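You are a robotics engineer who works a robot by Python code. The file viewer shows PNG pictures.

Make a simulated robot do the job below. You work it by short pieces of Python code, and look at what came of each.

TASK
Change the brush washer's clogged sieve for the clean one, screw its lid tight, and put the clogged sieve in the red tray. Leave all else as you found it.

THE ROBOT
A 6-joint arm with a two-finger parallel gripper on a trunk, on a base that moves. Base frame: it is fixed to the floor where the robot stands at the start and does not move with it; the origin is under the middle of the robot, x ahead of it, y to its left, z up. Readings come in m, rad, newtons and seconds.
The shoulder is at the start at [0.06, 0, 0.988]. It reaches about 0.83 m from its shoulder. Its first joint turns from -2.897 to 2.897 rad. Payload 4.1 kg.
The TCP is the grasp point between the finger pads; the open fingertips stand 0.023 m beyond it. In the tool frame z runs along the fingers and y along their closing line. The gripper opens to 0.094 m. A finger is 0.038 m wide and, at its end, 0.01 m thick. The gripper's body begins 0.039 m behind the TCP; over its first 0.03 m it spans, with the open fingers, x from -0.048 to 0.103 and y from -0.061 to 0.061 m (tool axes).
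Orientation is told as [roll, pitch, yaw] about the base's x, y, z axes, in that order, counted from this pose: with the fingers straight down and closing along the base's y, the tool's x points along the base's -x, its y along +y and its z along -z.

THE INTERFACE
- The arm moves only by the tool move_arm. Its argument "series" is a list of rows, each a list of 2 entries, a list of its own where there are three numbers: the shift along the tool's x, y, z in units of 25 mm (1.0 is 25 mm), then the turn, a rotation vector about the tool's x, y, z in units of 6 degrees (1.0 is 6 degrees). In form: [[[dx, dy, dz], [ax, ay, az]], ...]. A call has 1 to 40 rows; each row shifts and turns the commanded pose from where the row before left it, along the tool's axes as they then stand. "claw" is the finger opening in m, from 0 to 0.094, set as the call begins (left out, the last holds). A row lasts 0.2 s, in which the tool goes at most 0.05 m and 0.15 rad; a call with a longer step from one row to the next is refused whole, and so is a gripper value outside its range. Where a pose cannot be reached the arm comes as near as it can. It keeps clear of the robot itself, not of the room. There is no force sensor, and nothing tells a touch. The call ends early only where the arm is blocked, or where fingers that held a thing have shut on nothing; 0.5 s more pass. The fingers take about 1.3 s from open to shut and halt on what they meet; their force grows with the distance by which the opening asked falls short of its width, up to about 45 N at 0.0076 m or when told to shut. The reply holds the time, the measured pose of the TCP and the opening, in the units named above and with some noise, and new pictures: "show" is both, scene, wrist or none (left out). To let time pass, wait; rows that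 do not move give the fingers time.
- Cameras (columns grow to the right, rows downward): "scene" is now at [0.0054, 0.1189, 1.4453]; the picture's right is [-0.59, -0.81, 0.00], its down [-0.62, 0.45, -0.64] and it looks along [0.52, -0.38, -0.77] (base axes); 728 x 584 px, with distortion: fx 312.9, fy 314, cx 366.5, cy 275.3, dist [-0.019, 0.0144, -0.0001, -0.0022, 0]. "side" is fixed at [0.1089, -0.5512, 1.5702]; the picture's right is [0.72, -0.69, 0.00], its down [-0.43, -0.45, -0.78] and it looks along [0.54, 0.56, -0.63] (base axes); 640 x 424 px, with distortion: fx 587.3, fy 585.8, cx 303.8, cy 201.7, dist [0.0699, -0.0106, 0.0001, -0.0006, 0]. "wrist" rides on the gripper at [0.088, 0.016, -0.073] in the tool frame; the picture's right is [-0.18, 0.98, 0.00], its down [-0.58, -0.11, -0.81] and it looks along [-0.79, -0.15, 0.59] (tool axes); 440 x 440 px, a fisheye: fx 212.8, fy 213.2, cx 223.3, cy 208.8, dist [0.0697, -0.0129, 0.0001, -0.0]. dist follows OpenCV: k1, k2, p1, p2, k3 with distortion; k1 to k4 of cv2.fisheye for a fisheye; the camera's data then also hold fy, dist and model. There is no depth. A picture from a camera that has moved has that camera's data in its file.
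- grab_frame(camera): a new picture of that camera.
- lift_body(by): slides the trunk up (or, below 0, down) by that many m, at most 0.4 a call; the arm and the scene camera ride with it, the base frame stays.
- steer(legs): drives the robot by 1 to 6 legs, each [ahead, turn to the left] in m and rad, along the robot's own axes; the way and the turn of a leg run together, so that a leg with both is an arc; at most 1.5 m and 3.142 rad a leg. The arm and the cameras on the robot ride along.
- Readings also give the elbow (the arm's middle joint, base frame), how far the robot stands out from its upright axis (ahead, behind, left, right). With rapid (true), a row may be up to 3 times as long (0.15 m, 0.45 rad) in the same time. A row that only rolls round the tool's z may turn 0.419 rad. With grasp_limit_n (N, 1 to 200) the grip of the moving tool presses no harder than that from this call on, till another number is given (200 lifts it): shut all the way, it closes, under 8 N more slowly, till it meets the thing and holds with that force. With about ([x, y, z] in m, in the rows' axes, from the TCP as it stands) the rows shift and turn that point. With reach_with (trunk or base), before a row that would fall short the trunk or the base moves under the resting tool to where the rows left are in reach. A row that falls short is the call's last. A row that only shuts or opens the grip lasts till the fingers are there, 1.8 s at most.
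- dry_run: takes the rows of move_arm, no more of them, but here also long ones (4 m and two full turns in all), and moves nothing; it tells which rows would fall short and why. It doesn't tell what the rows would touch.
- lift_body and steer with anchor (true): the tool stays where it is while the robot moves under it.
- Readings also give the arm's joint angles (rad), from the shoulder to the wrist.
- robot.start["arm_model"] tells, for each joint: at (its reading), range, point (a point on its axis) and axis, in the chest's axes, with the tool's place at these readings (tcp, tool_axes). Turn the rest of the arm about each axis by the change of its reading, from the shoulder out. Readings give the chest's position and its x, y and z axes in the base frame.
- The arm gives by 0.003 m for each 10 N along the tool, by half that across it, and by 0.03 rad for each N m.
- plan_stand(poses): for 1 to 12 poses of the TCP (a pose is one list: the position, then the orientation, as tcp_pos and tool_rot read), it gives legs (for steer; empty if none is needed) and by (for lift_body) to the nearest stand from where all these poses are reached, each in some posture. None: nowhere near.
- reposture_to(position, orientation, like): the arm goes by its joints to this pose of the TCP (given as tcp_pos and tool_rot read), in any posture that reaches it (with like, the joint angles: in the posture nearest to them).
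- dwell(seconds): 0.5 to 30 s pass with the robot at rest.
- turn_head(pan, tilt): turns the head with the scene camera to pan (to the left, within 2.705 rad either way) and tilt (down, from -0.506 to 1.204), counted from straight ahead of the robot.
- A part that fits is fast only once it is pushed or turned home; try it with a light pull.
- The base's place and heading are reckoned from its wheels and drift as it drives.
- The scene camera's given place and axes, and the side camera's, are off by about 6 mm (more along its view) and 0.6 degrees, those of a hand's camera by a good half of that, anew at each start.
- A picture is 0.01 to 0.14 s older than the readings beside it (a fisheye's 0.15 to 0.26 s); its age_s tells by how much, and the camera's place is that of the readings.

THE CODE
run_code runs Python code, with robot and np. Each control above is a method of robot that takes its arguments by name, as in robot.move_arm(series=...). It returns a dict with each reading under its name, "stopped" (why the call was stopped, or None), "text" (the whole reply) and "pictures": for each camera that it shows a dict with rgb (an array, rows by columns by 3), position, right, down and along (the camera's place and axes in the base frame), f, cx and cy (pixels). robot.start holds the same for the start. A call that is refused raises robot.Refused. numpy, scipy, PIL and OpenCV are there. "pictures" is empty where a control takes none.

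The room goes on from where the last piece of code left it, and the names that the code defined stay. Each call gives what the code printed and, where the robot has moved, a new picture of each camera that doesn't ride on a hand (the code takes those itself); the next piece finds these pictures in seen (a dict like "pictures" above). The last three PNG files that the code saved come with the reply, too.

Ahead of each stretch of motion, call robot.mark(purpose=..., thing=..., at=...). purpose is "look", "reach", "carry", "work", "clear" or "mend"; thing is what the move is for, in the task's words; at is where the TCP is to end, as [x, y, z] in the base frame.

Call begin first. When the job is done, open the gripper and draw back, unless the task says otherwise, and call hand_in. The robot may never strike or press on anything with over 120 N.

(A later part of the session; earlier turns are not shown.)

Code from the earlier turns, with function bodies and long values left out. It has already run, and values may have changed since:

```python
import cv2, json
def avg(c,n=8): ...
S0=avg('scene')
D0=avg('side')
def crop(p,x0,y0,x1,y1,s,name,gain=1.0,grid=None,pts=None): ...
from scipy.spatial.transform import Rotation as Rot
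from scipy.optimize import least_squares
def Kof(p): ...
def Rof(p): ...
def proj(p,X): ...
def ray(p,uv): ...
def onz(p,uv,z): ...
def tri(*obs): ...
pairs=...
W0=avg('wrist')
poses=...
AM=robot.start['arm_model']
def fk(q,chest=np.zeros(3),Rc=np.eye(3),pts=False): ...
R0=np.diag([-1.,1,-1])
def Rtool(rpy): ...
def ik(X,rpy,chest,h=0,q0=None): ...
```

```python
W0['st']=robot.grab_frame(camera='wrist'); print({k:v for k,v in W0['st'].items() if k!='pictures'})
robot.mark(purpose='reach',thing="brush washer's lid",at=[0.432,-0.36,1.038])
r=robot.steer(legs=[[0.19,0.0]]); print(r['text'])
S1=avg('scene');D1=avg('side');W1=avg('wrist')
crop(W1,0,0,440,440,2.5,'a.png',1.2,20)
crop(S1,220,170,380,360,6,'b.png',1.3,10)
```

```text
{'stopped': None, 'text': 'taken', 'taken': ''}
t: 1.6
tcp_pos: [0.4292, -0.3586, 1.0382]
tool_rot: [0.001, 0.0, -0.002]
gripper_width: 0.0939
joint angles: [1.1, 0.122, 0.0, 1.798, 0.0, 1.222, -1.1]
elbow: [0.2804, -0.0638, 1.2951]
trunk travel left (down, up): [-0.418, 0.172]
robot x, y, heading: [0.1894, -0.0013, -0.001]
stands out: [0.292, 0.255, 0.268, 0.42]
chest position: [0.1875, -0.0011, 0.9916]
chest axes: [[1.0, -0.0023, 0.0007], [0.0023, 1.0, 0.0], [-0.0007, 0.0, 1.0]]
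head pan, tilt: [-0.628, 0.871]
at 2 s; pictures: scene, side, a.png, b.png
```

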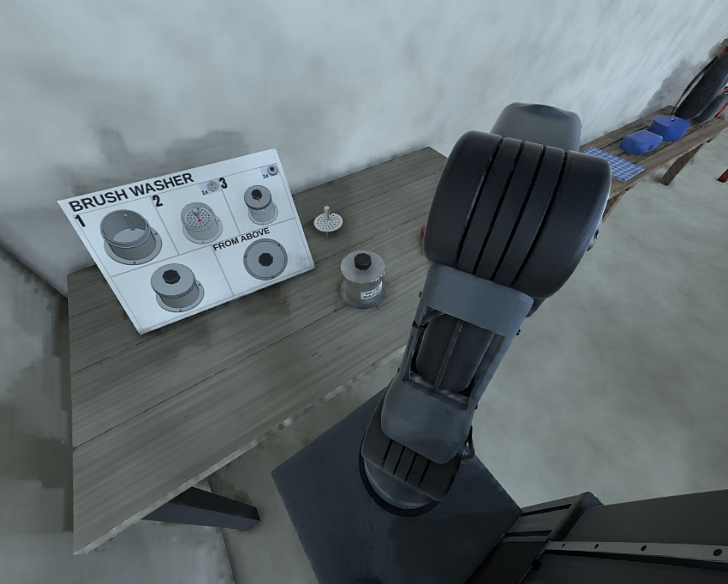

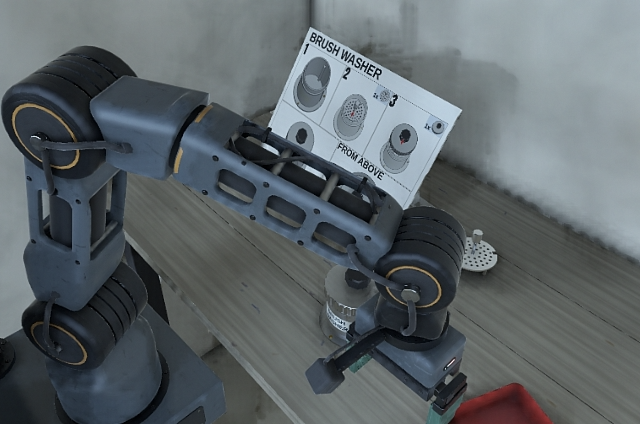

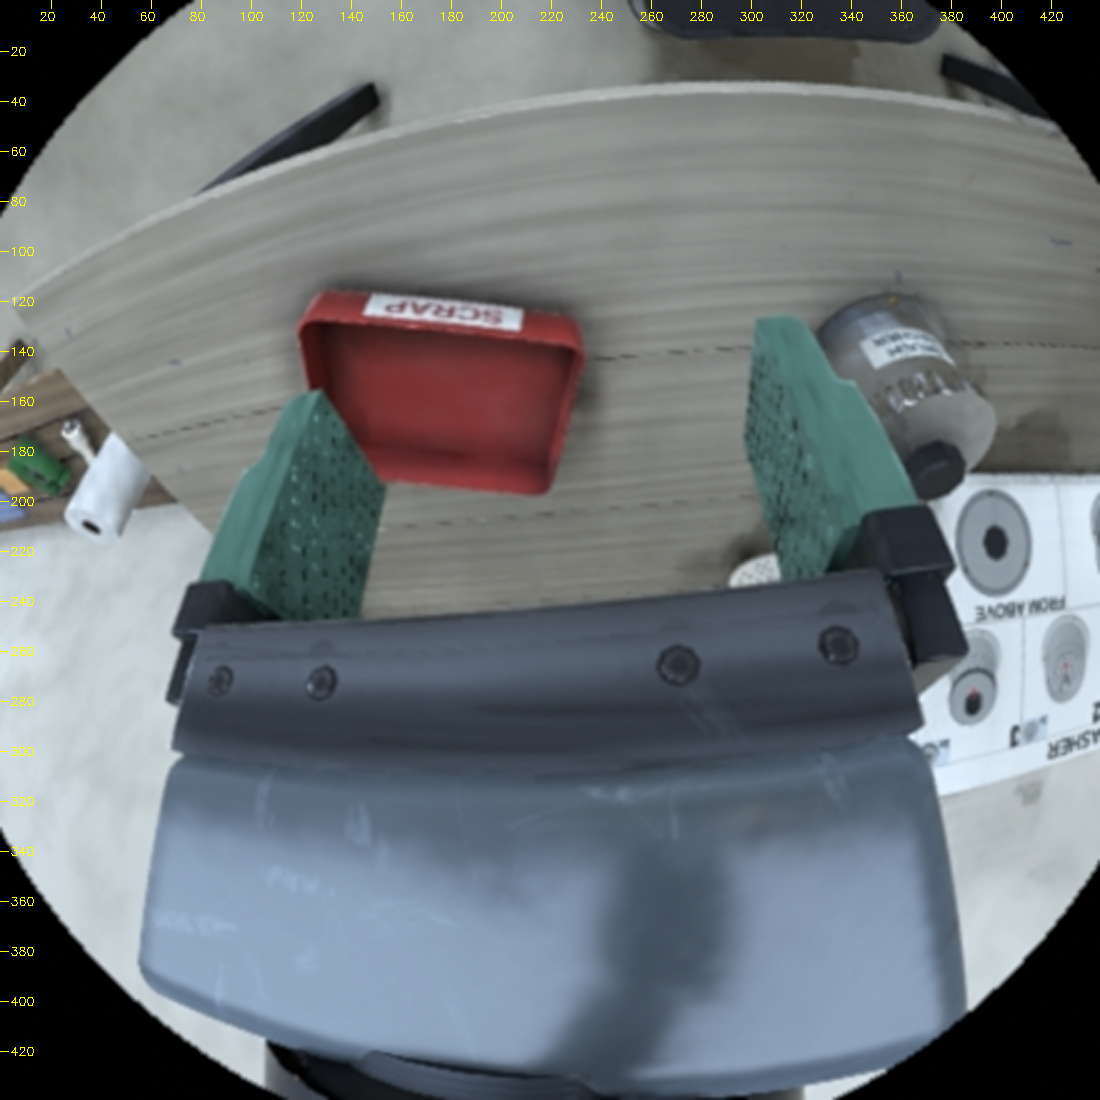

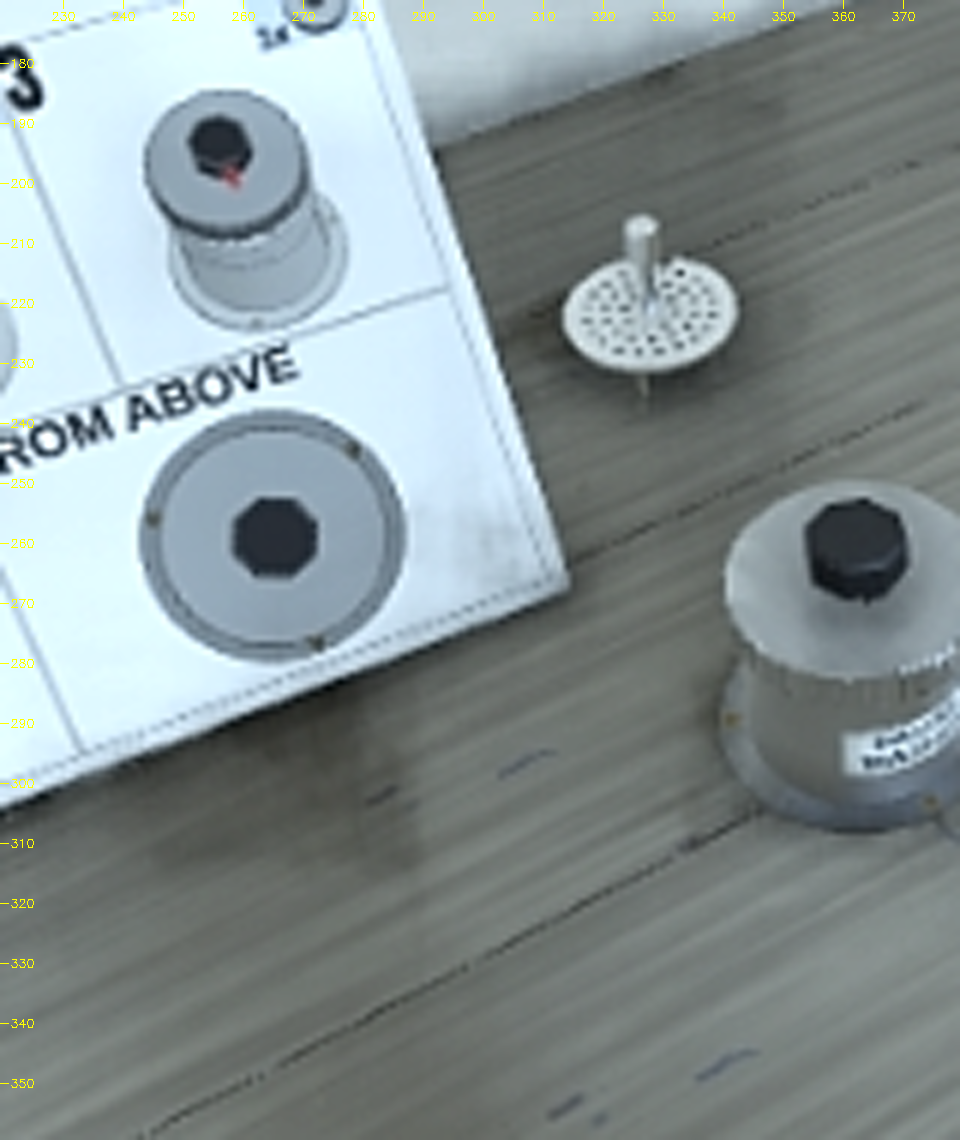

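```python
print([robot.grab_frame(camera='wrist')['pictures']['wrist']['position'] for i in range(4)])
def contour(p,box,thr,s=8,seed=None,dark=True,ch=None):
    x0,y0,x1,y1=box; g=(p['rgbf'].mean(2) if ch is None else ch)[y0:y1,x0:x1].astype(np.float32)
    g=cv2.resize(g,None,fx=s,fy=s,interpolation=cv2.INTER_CUBIC)
    m=((g<thr) if dark else (g>thr)).astype(np.uint8)
    cs,_=cv2.findContours(m,cv2.RETR_EXTERNAL,cv2.CHAIN_APPROX_NONE); c=max(cs,key=cv2.contourArea)[:,0,:]
    return ((c+.5)/s-.5+[x0,y0])[::4]
def hulld(pts,c):
    from scipy.spatial import ConvexHull
    e=ConvexHull(pts).equations; return (c@e[:,:2].T+e[:,2]).max(1)
def octv(x,y,z,R,h,a):
    t=a+np.arange(8)*np.pi/4; V=np.c_[x+R*np.cos(t),y+R*np.sin(t),np.full(8,z)]; return np.r_[V,V-[0,0,h]]
for nm,p,box,thr in (('D0',D0,(340,260,376,294),70),('S1',S1,(350,249,376,273),72),('S0',S0,(308,206,332,229),70)):
    c=contour(p,box,thr)
    best=min((least_squares(lambda v:hulld(proj(p,octv(v[0],v[1],0.93,v[2],v[3],v[4])),c),[0.595,-0.158,0.02,0.016,a],x_scale=[.001,.001,.001,.001,.1]) for a in (0,0.26,0.52)),key=lambda s:s.cost)
    print(nm,best.x,np.degrees(best.x[4])%45,np.sqrt(np.mean(best.fun**2)))
crop(W1,315,100,410,210,10,'a.png',1.3,10)
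crop(S1,330,240,400,320,12,'b.png',1.4,10)
```

```text
[array([ 0.3421, -0.3428,  1.1117]), array([ 0.3421, -0.3428,  1.1117]), array([ 0.3421, -0.3428,  1.1117]), array([ 0.3421, -0.3428,  1.1117])]
D0 [ 0.6004 -0.1556  0.0188  0.024   0.075 ] 4.2985445374917965 0.8288495075661282
S1 [ 0.5885 -0.1575  0.0196  0.0167  0.7395] 42.36782474514881 0.20024350758679157
S0 [ 0.5876 -0.1569  0.0194  0.016  -0.0105] 44.400720939594535 0.16669568825166323
at 2 s; pictures: a.png, b.png
```

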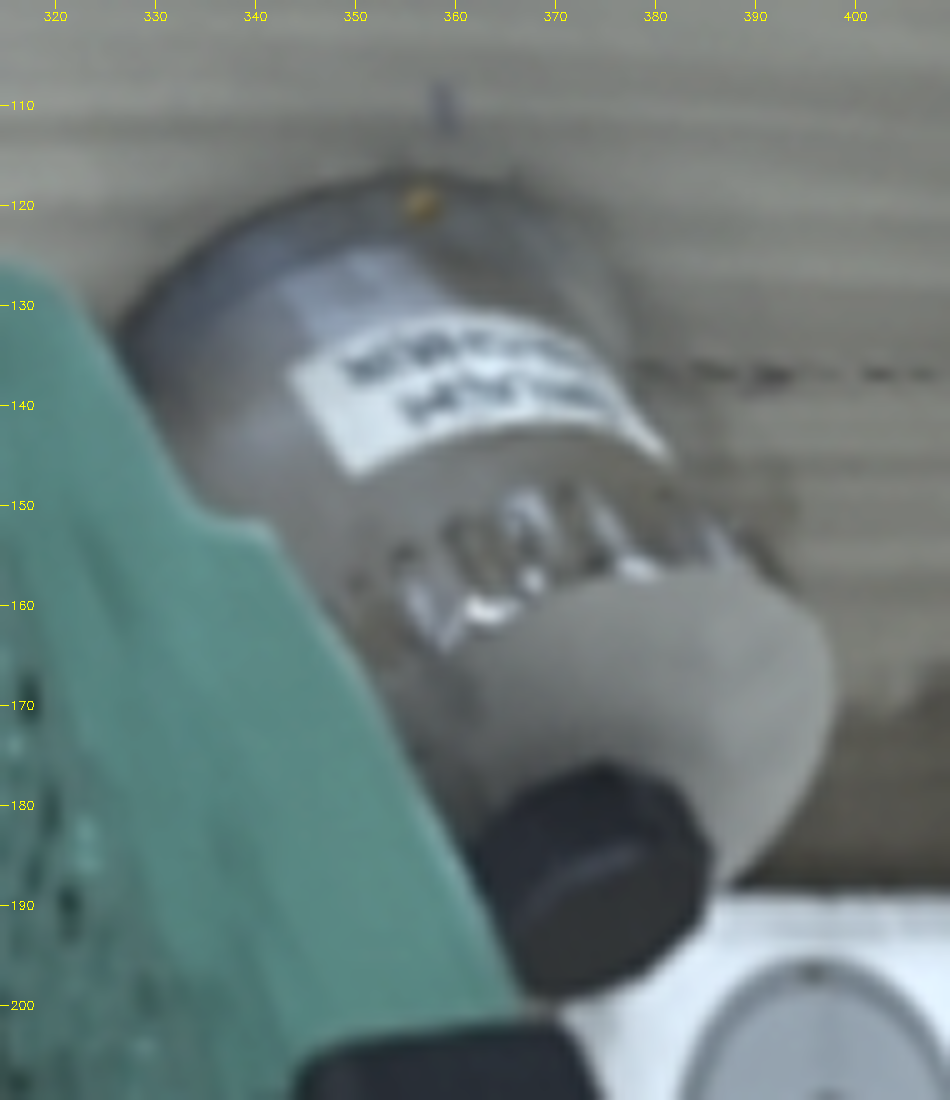

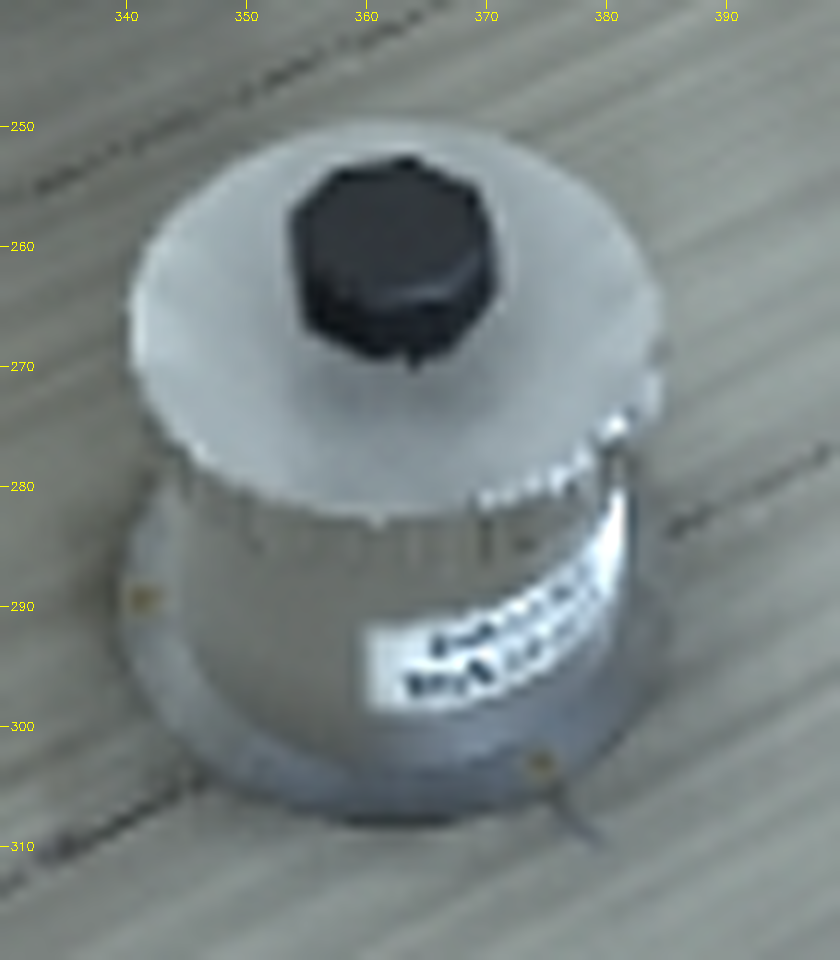

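```python
print(tri((S1,(362,259.3)),(D0,(357.7,272.5)),(W1,(375,192))), tri((S1,(374.3,303)),(D0,(330.3,336.5)),(W1,(356.5,120))))
cmd={'p':np.array(r['tcp_pos'],float),'yaw':float(r['tool_rot'][2])}
LOG=[]
def rows_from(way):
    p=cmd['p'].copy();y=cmd['yaw'];rows=[]
    for w in way:
        R=Rtool([0,0,y]); d=R.T@(np.array(w[:3])-p)
        rows.append([(d/0.025).tolist(),[0,0,float(-np.degrees(w[3]-y)/6)]]); p=np.array(w[:3]);y=w[3]
    return rows
def path(pts,v=0.035,w=0.14,blend=0.0,ease=True):
    """pts: list of [x,y,z,yaw_deg]; returns per-row waypoints"""
    Q=np.array([np.r_[cmd['p'],cmd['yaw']]]+[np.r_[p[:3],np.radians(p[3])] for p in pts],float)
    if blend>0 and len(Q)>2:
        N=[Q[0]]
        for i in range(1,len(Q)-1):
            la=np.linalg.norm((Q[i]-Q[i-1])[:3]);lb=np.linalg.norm((Q[i+1]-Q[i])[:3])
            a=Q[i]+(Q[i-1]-Q[i])*min(.5,blend/max(la,1e-9)); b=Q[i]+(Q[i+1]-Q[i])*min(.5,blend/max(lb,1e-9))
            for t in np.linspace(0,1,9): N.append((1-t)**2*a+2*t*(1-t)*Q[i]+t*t*b)
        Q=np.array(N+[Q[-1]])
    d=np.diff(Q,axis=0); c=np.maximum(np.linalg.norm(d[:,:3],axis=1)/v,abs(d[:,3])/w)+1e-9; s=np.r_[0,np.cumsum(c)]
    if ease and s[-1]>1.5:
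        n=int(np.ceil(s[-1]+1)); wt=np.ones(n); wt[0]=wt[-1]=.5
    else:
        n=max(1,int(np.ceil(s[-1]-1e-6))); wt=np.ones(n)
    t=np.cumsum(wt)/wt.sum()*s[-1]
    return np.array([np.interp(t,s,Q[:,k]) for k in range(4)]).T
def run(way,pad=0,**kw):
    rows=rows_from(way)+[[[0,0,0],[0,0,0]]]*pad
    r=robot.move_arm(series=rows,**kw)
    if len(way): cmd['p']=np.array(way[-1][:3]);cmd['yaw']=float(way[-1][3])
    e=np.array(r['tcp_pos'])-cmd['p']; ey=(r['tool_rot'][2]-cmd['yaw']+np.pi)%(2*np.pi)-np.pi
    print('t',r['t'],'n',len(rows),'tcp',r['tcp_pos'],'rot',r['tool_rot'],'err mm',(e*1000).round(1),'yaw cmd %.1f err %.2f'%(np.degrees(cmd['yaw']),np.degrees(ey)),'w',r['gripper_width'],'q',r['joint angles'],'chest',r['chest position'],'STOP' if r['stopped'] else '',r['stopped'] or '')
    if r['stopped']: print(r['text'])
    LOG.append((dict(cmd),r)); return r
def snap():
    o={c:avg(c,6) for c in('scene','side','wrist')}; o['r']=LOG[-1][1]; o['cmd']=dict(cmd); return o
robot.mark(purpose='reach',thing="brush washer's lid",at=[0.592,-0.157,0.932])
r=run(path([[0.555,-0.215,1.01,-80]]),claw=0.07)
V={}; V[2]=snap()
crop(V[2]['wrist'],0,0,440,440,2.5,'a.png',1.2,20)
```

```text
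(array([ 0.5923, -0.1567,  0.9293]), [[-1.1, -1.1], [-2.7, 3.6], [-0.6, 2.3]]) (array([ 0.5385, -0.1547,  0.8209]), [[-0.6, -0.7], [-3.1, 4.5], [0.3, 3.8]])
t 4.7 n 11 tcp [0.5545, -0.2143, 1.0075] rot [-0.002, -0.002, -1.4] err mm [-0.5  0.7 -2.5] yaw cmd -80.0 err -0.21 w 0.0701 q [0.607, 0.065, 0.0, 1.962, -0.003, 1.117, 0.791] chest [0.1878, -0.001, 0.9916]
at 5 s; pictures: scene, side, a.png
```

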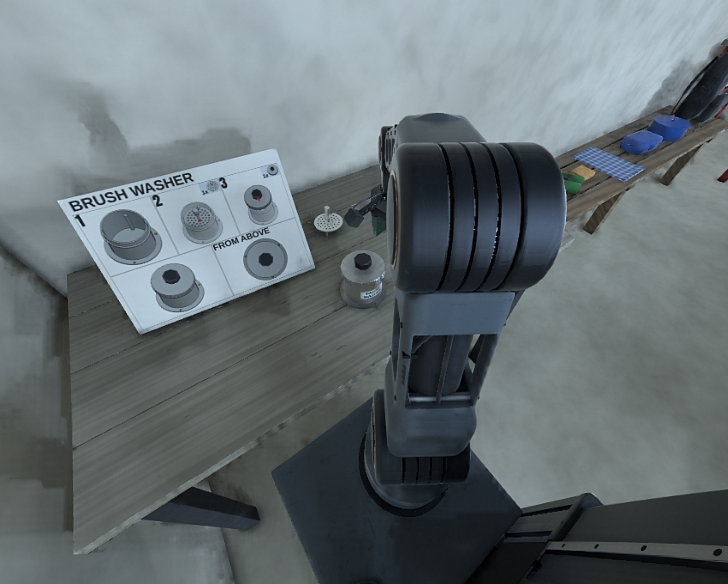

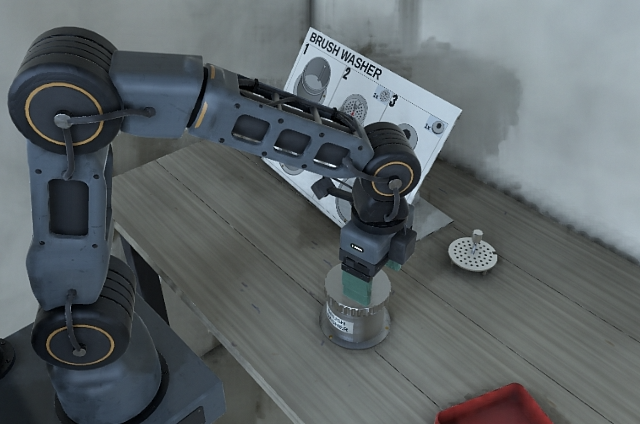

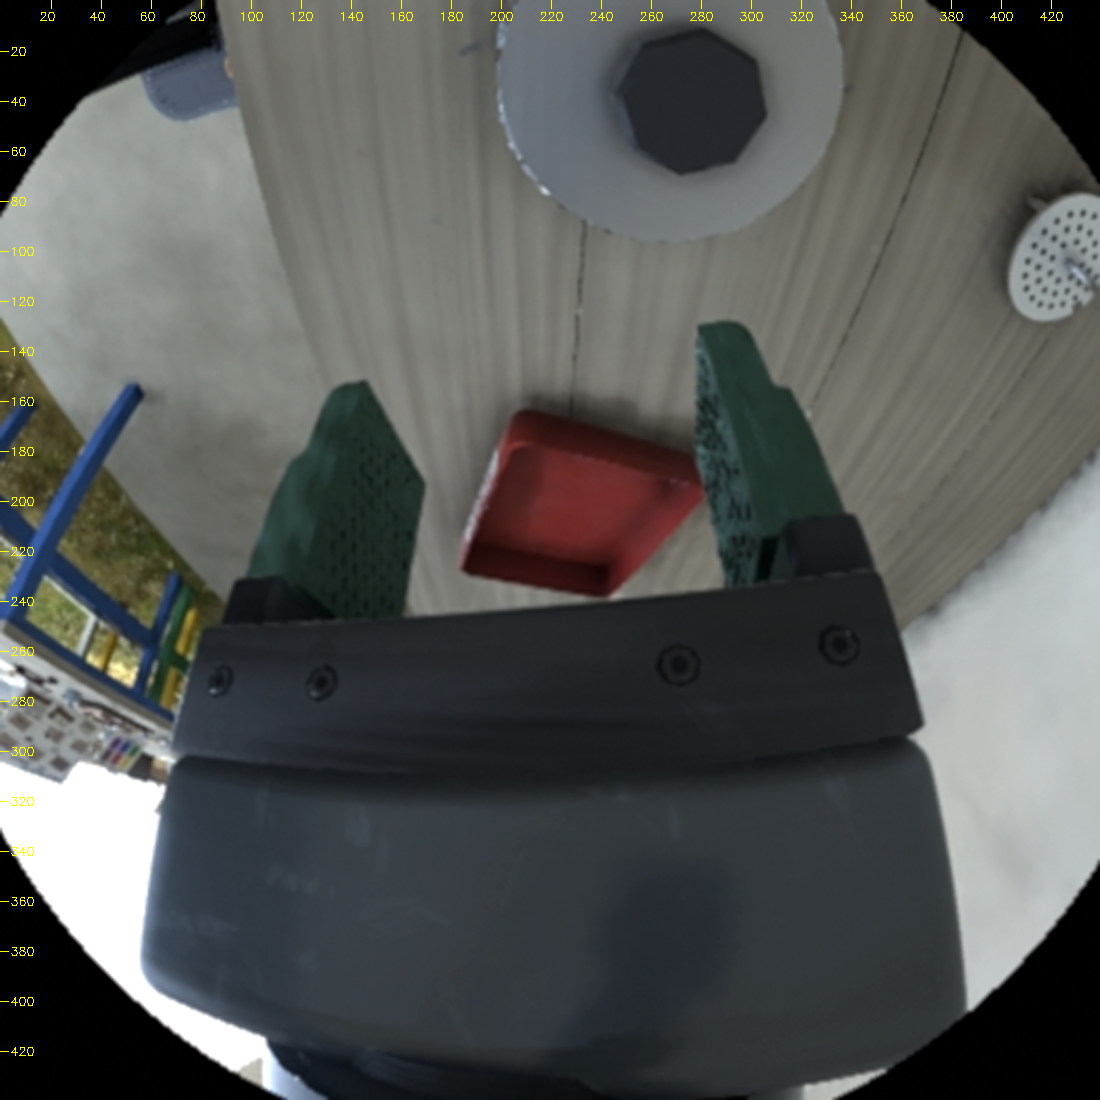

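```python
W2=V[2]['wrist']
kv=np.array([(700,28),(755,60),(767,115),(735,163),(682,175),(637,145),(620,92),(647,42)])/2.5-.5
X=onz(W2,kv,0.929); c=X.mean(0); print(c,np.linalg.norm(X-c,axis=1),np.degrees(np.arctan2(*(X-c)[:,1::-1].T))%45)
print(tri((W2,proj(W2,c)[0]),(W1,(375,192))))
a=np.degrees(np.angle(np.mean(np.exp(8j*np.arctan2(*(X-c)[:,1::-1].T)))))/8; print(a)
r=run(path([[0.591,-0.157,0.975,a+22.5-180]]),claw=0.06)
V[3]=snap()
crop(V[3]['wrist'],0,0,440,440,2.5,'a.png',1.2,20)
crop(V[3]['side'],290,170,430,360,6,'b.png',1.4,10)
crop(V[3]['scene'],310,170,410,320,7,'c.png',1.4,10)
```

```text
[ 0.5896 -0.1522  0.929 ] [0.0197 0.0195 0.0199 0.0205 0.0204 0.0188 0.0192 0.0198] [ 1.016  42.5186 42.0758 40.3491 41.9495 41.7897 39.9798 41.0065]
(array([ 0.5911, -0.1535,  0.9252]), [[0.9, 1.0], [0.4, -0.4]])
-3.0615379716353126
t 7.6 n 12 tcp [0.5912, -0.1574, 0.9744] rot [0.003, 0.001, -2.801] err mm [ 0.2 -0.4 -0.6] yaw cmd -160.6 err 0.08 w 0.06 q [0.428, 0.115, 0.0, 2.007, -0.003, 1.016, 2.374] chest [0.1877, -0.0009, 0.9916]
at 8 s; pictures: scene, side, a.png, b.png, c.png
```

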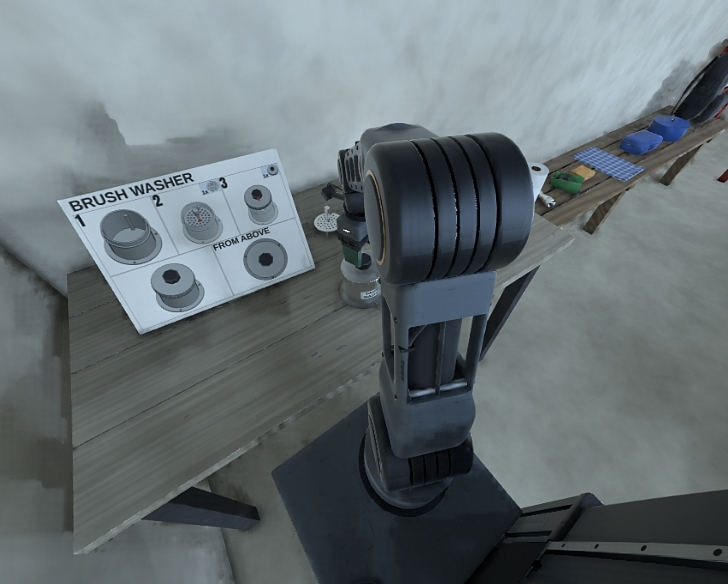

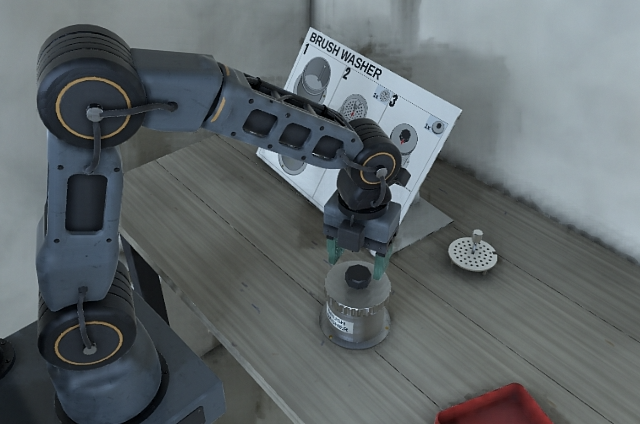

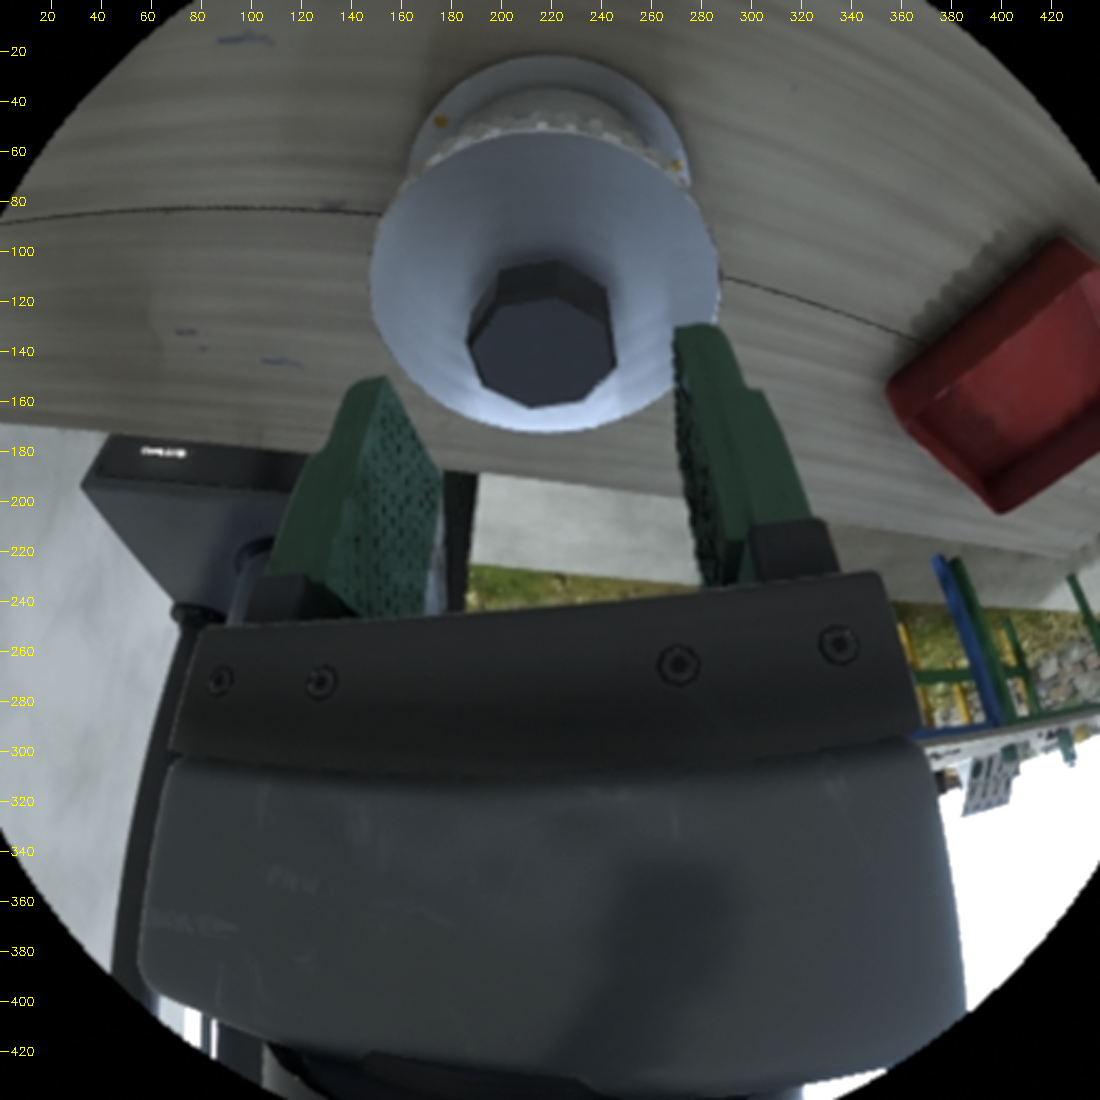

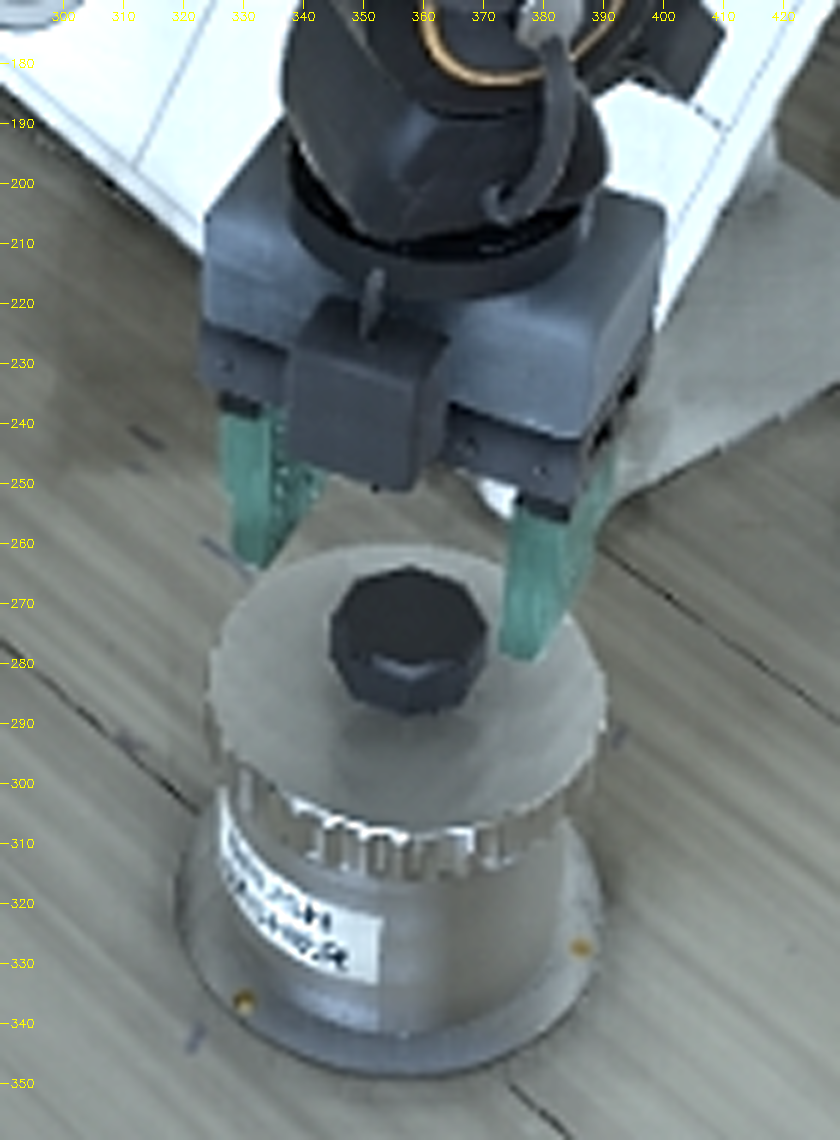

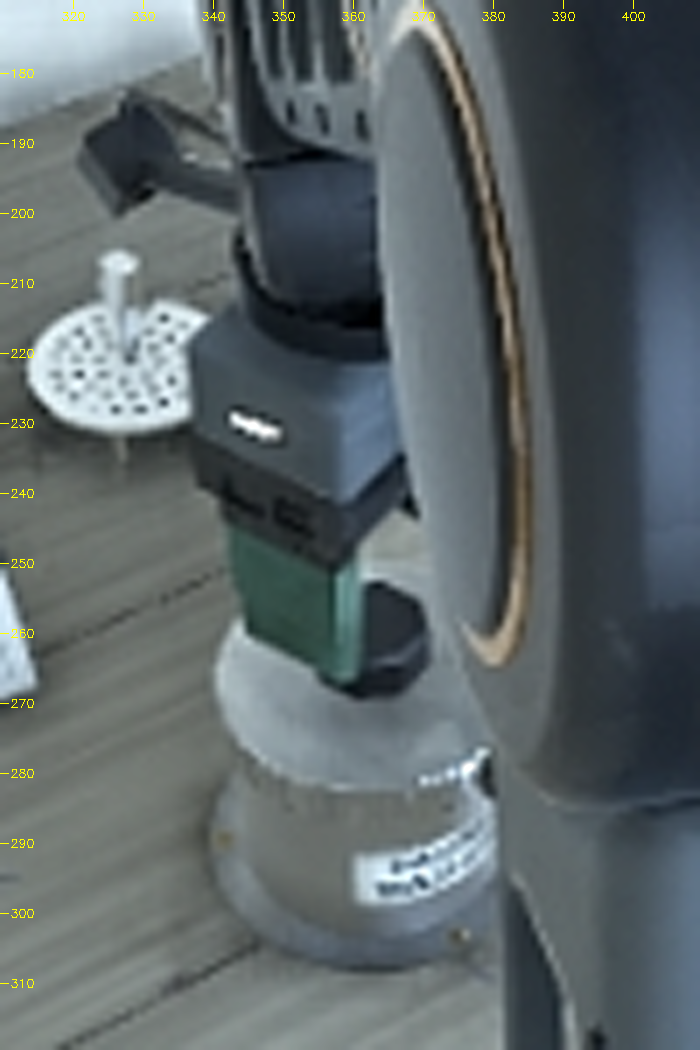

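```python
W3=V[3]['wrist']
V[1]={'scene':S1,'side':D1,'wrist':W1,'r':{'tcp_pos':[0.4292,-0.3586,1.0382],'tool_rot':[0.001,0,-0.002],'gripper_width':0.0939}}
V[0]={'scene':S0,'side':D0,'wrist':W0,'r':robot.start}
for k in range(4):
    r=V[k]['r'];R=Rtool(r['tool_rot']);w=V[k]['wrist']
    print(k,R.T@(w['position']-r['tcp_pos']),R.T@w['along'],R.T@w['right'])
def tool2w(k,X):
    r=V[k]['r']; return np.atleast_2d(X)@Rtool(r['tool_rot']).T+r['tcp_pos']
def ftips(w): return np.array([[sx*0.019,sy*(w/2+t),0.023] for sx in(1,-1) for sy in(1,-1) for t in (0,0.01)])
crop(W3,130,10,310,210,6,'a.png',1.8,10,pts=[proj(W3,tool2w(3,ftips(0.06)))])
crop(W2,180,0,350,110,7,'b.png',1.6,10)
crop(V[3]['side'],315,220,405,300,12,'c.png',1.4,10,pts=[proj(D0,tool2w(3,ftips(0.06)))])
```

```text
0 [ 0.0877  0.0165 -0.0727] [-0.7915 -0.1494  0.5926] [-0.1837  0.983   0.0025]
1 [ 0.0871  0.0157 -0.0735] [-0.792  -0.1494  0.592 ] [-0.1845  0.9829  0.0013]
2 [ 0.0864  0.0165 -0.0727] [-0.7927 -0.1481  0.5913] [-0.1822  0.9832  0.0021]
3 [ 0.0884  0.0175 -0.0717] [-0.7919 -0.1473  0.5927] [-0.1833  0.983  -0.0006]
at 8 s; pictures: a.png, b.png, c.png
```

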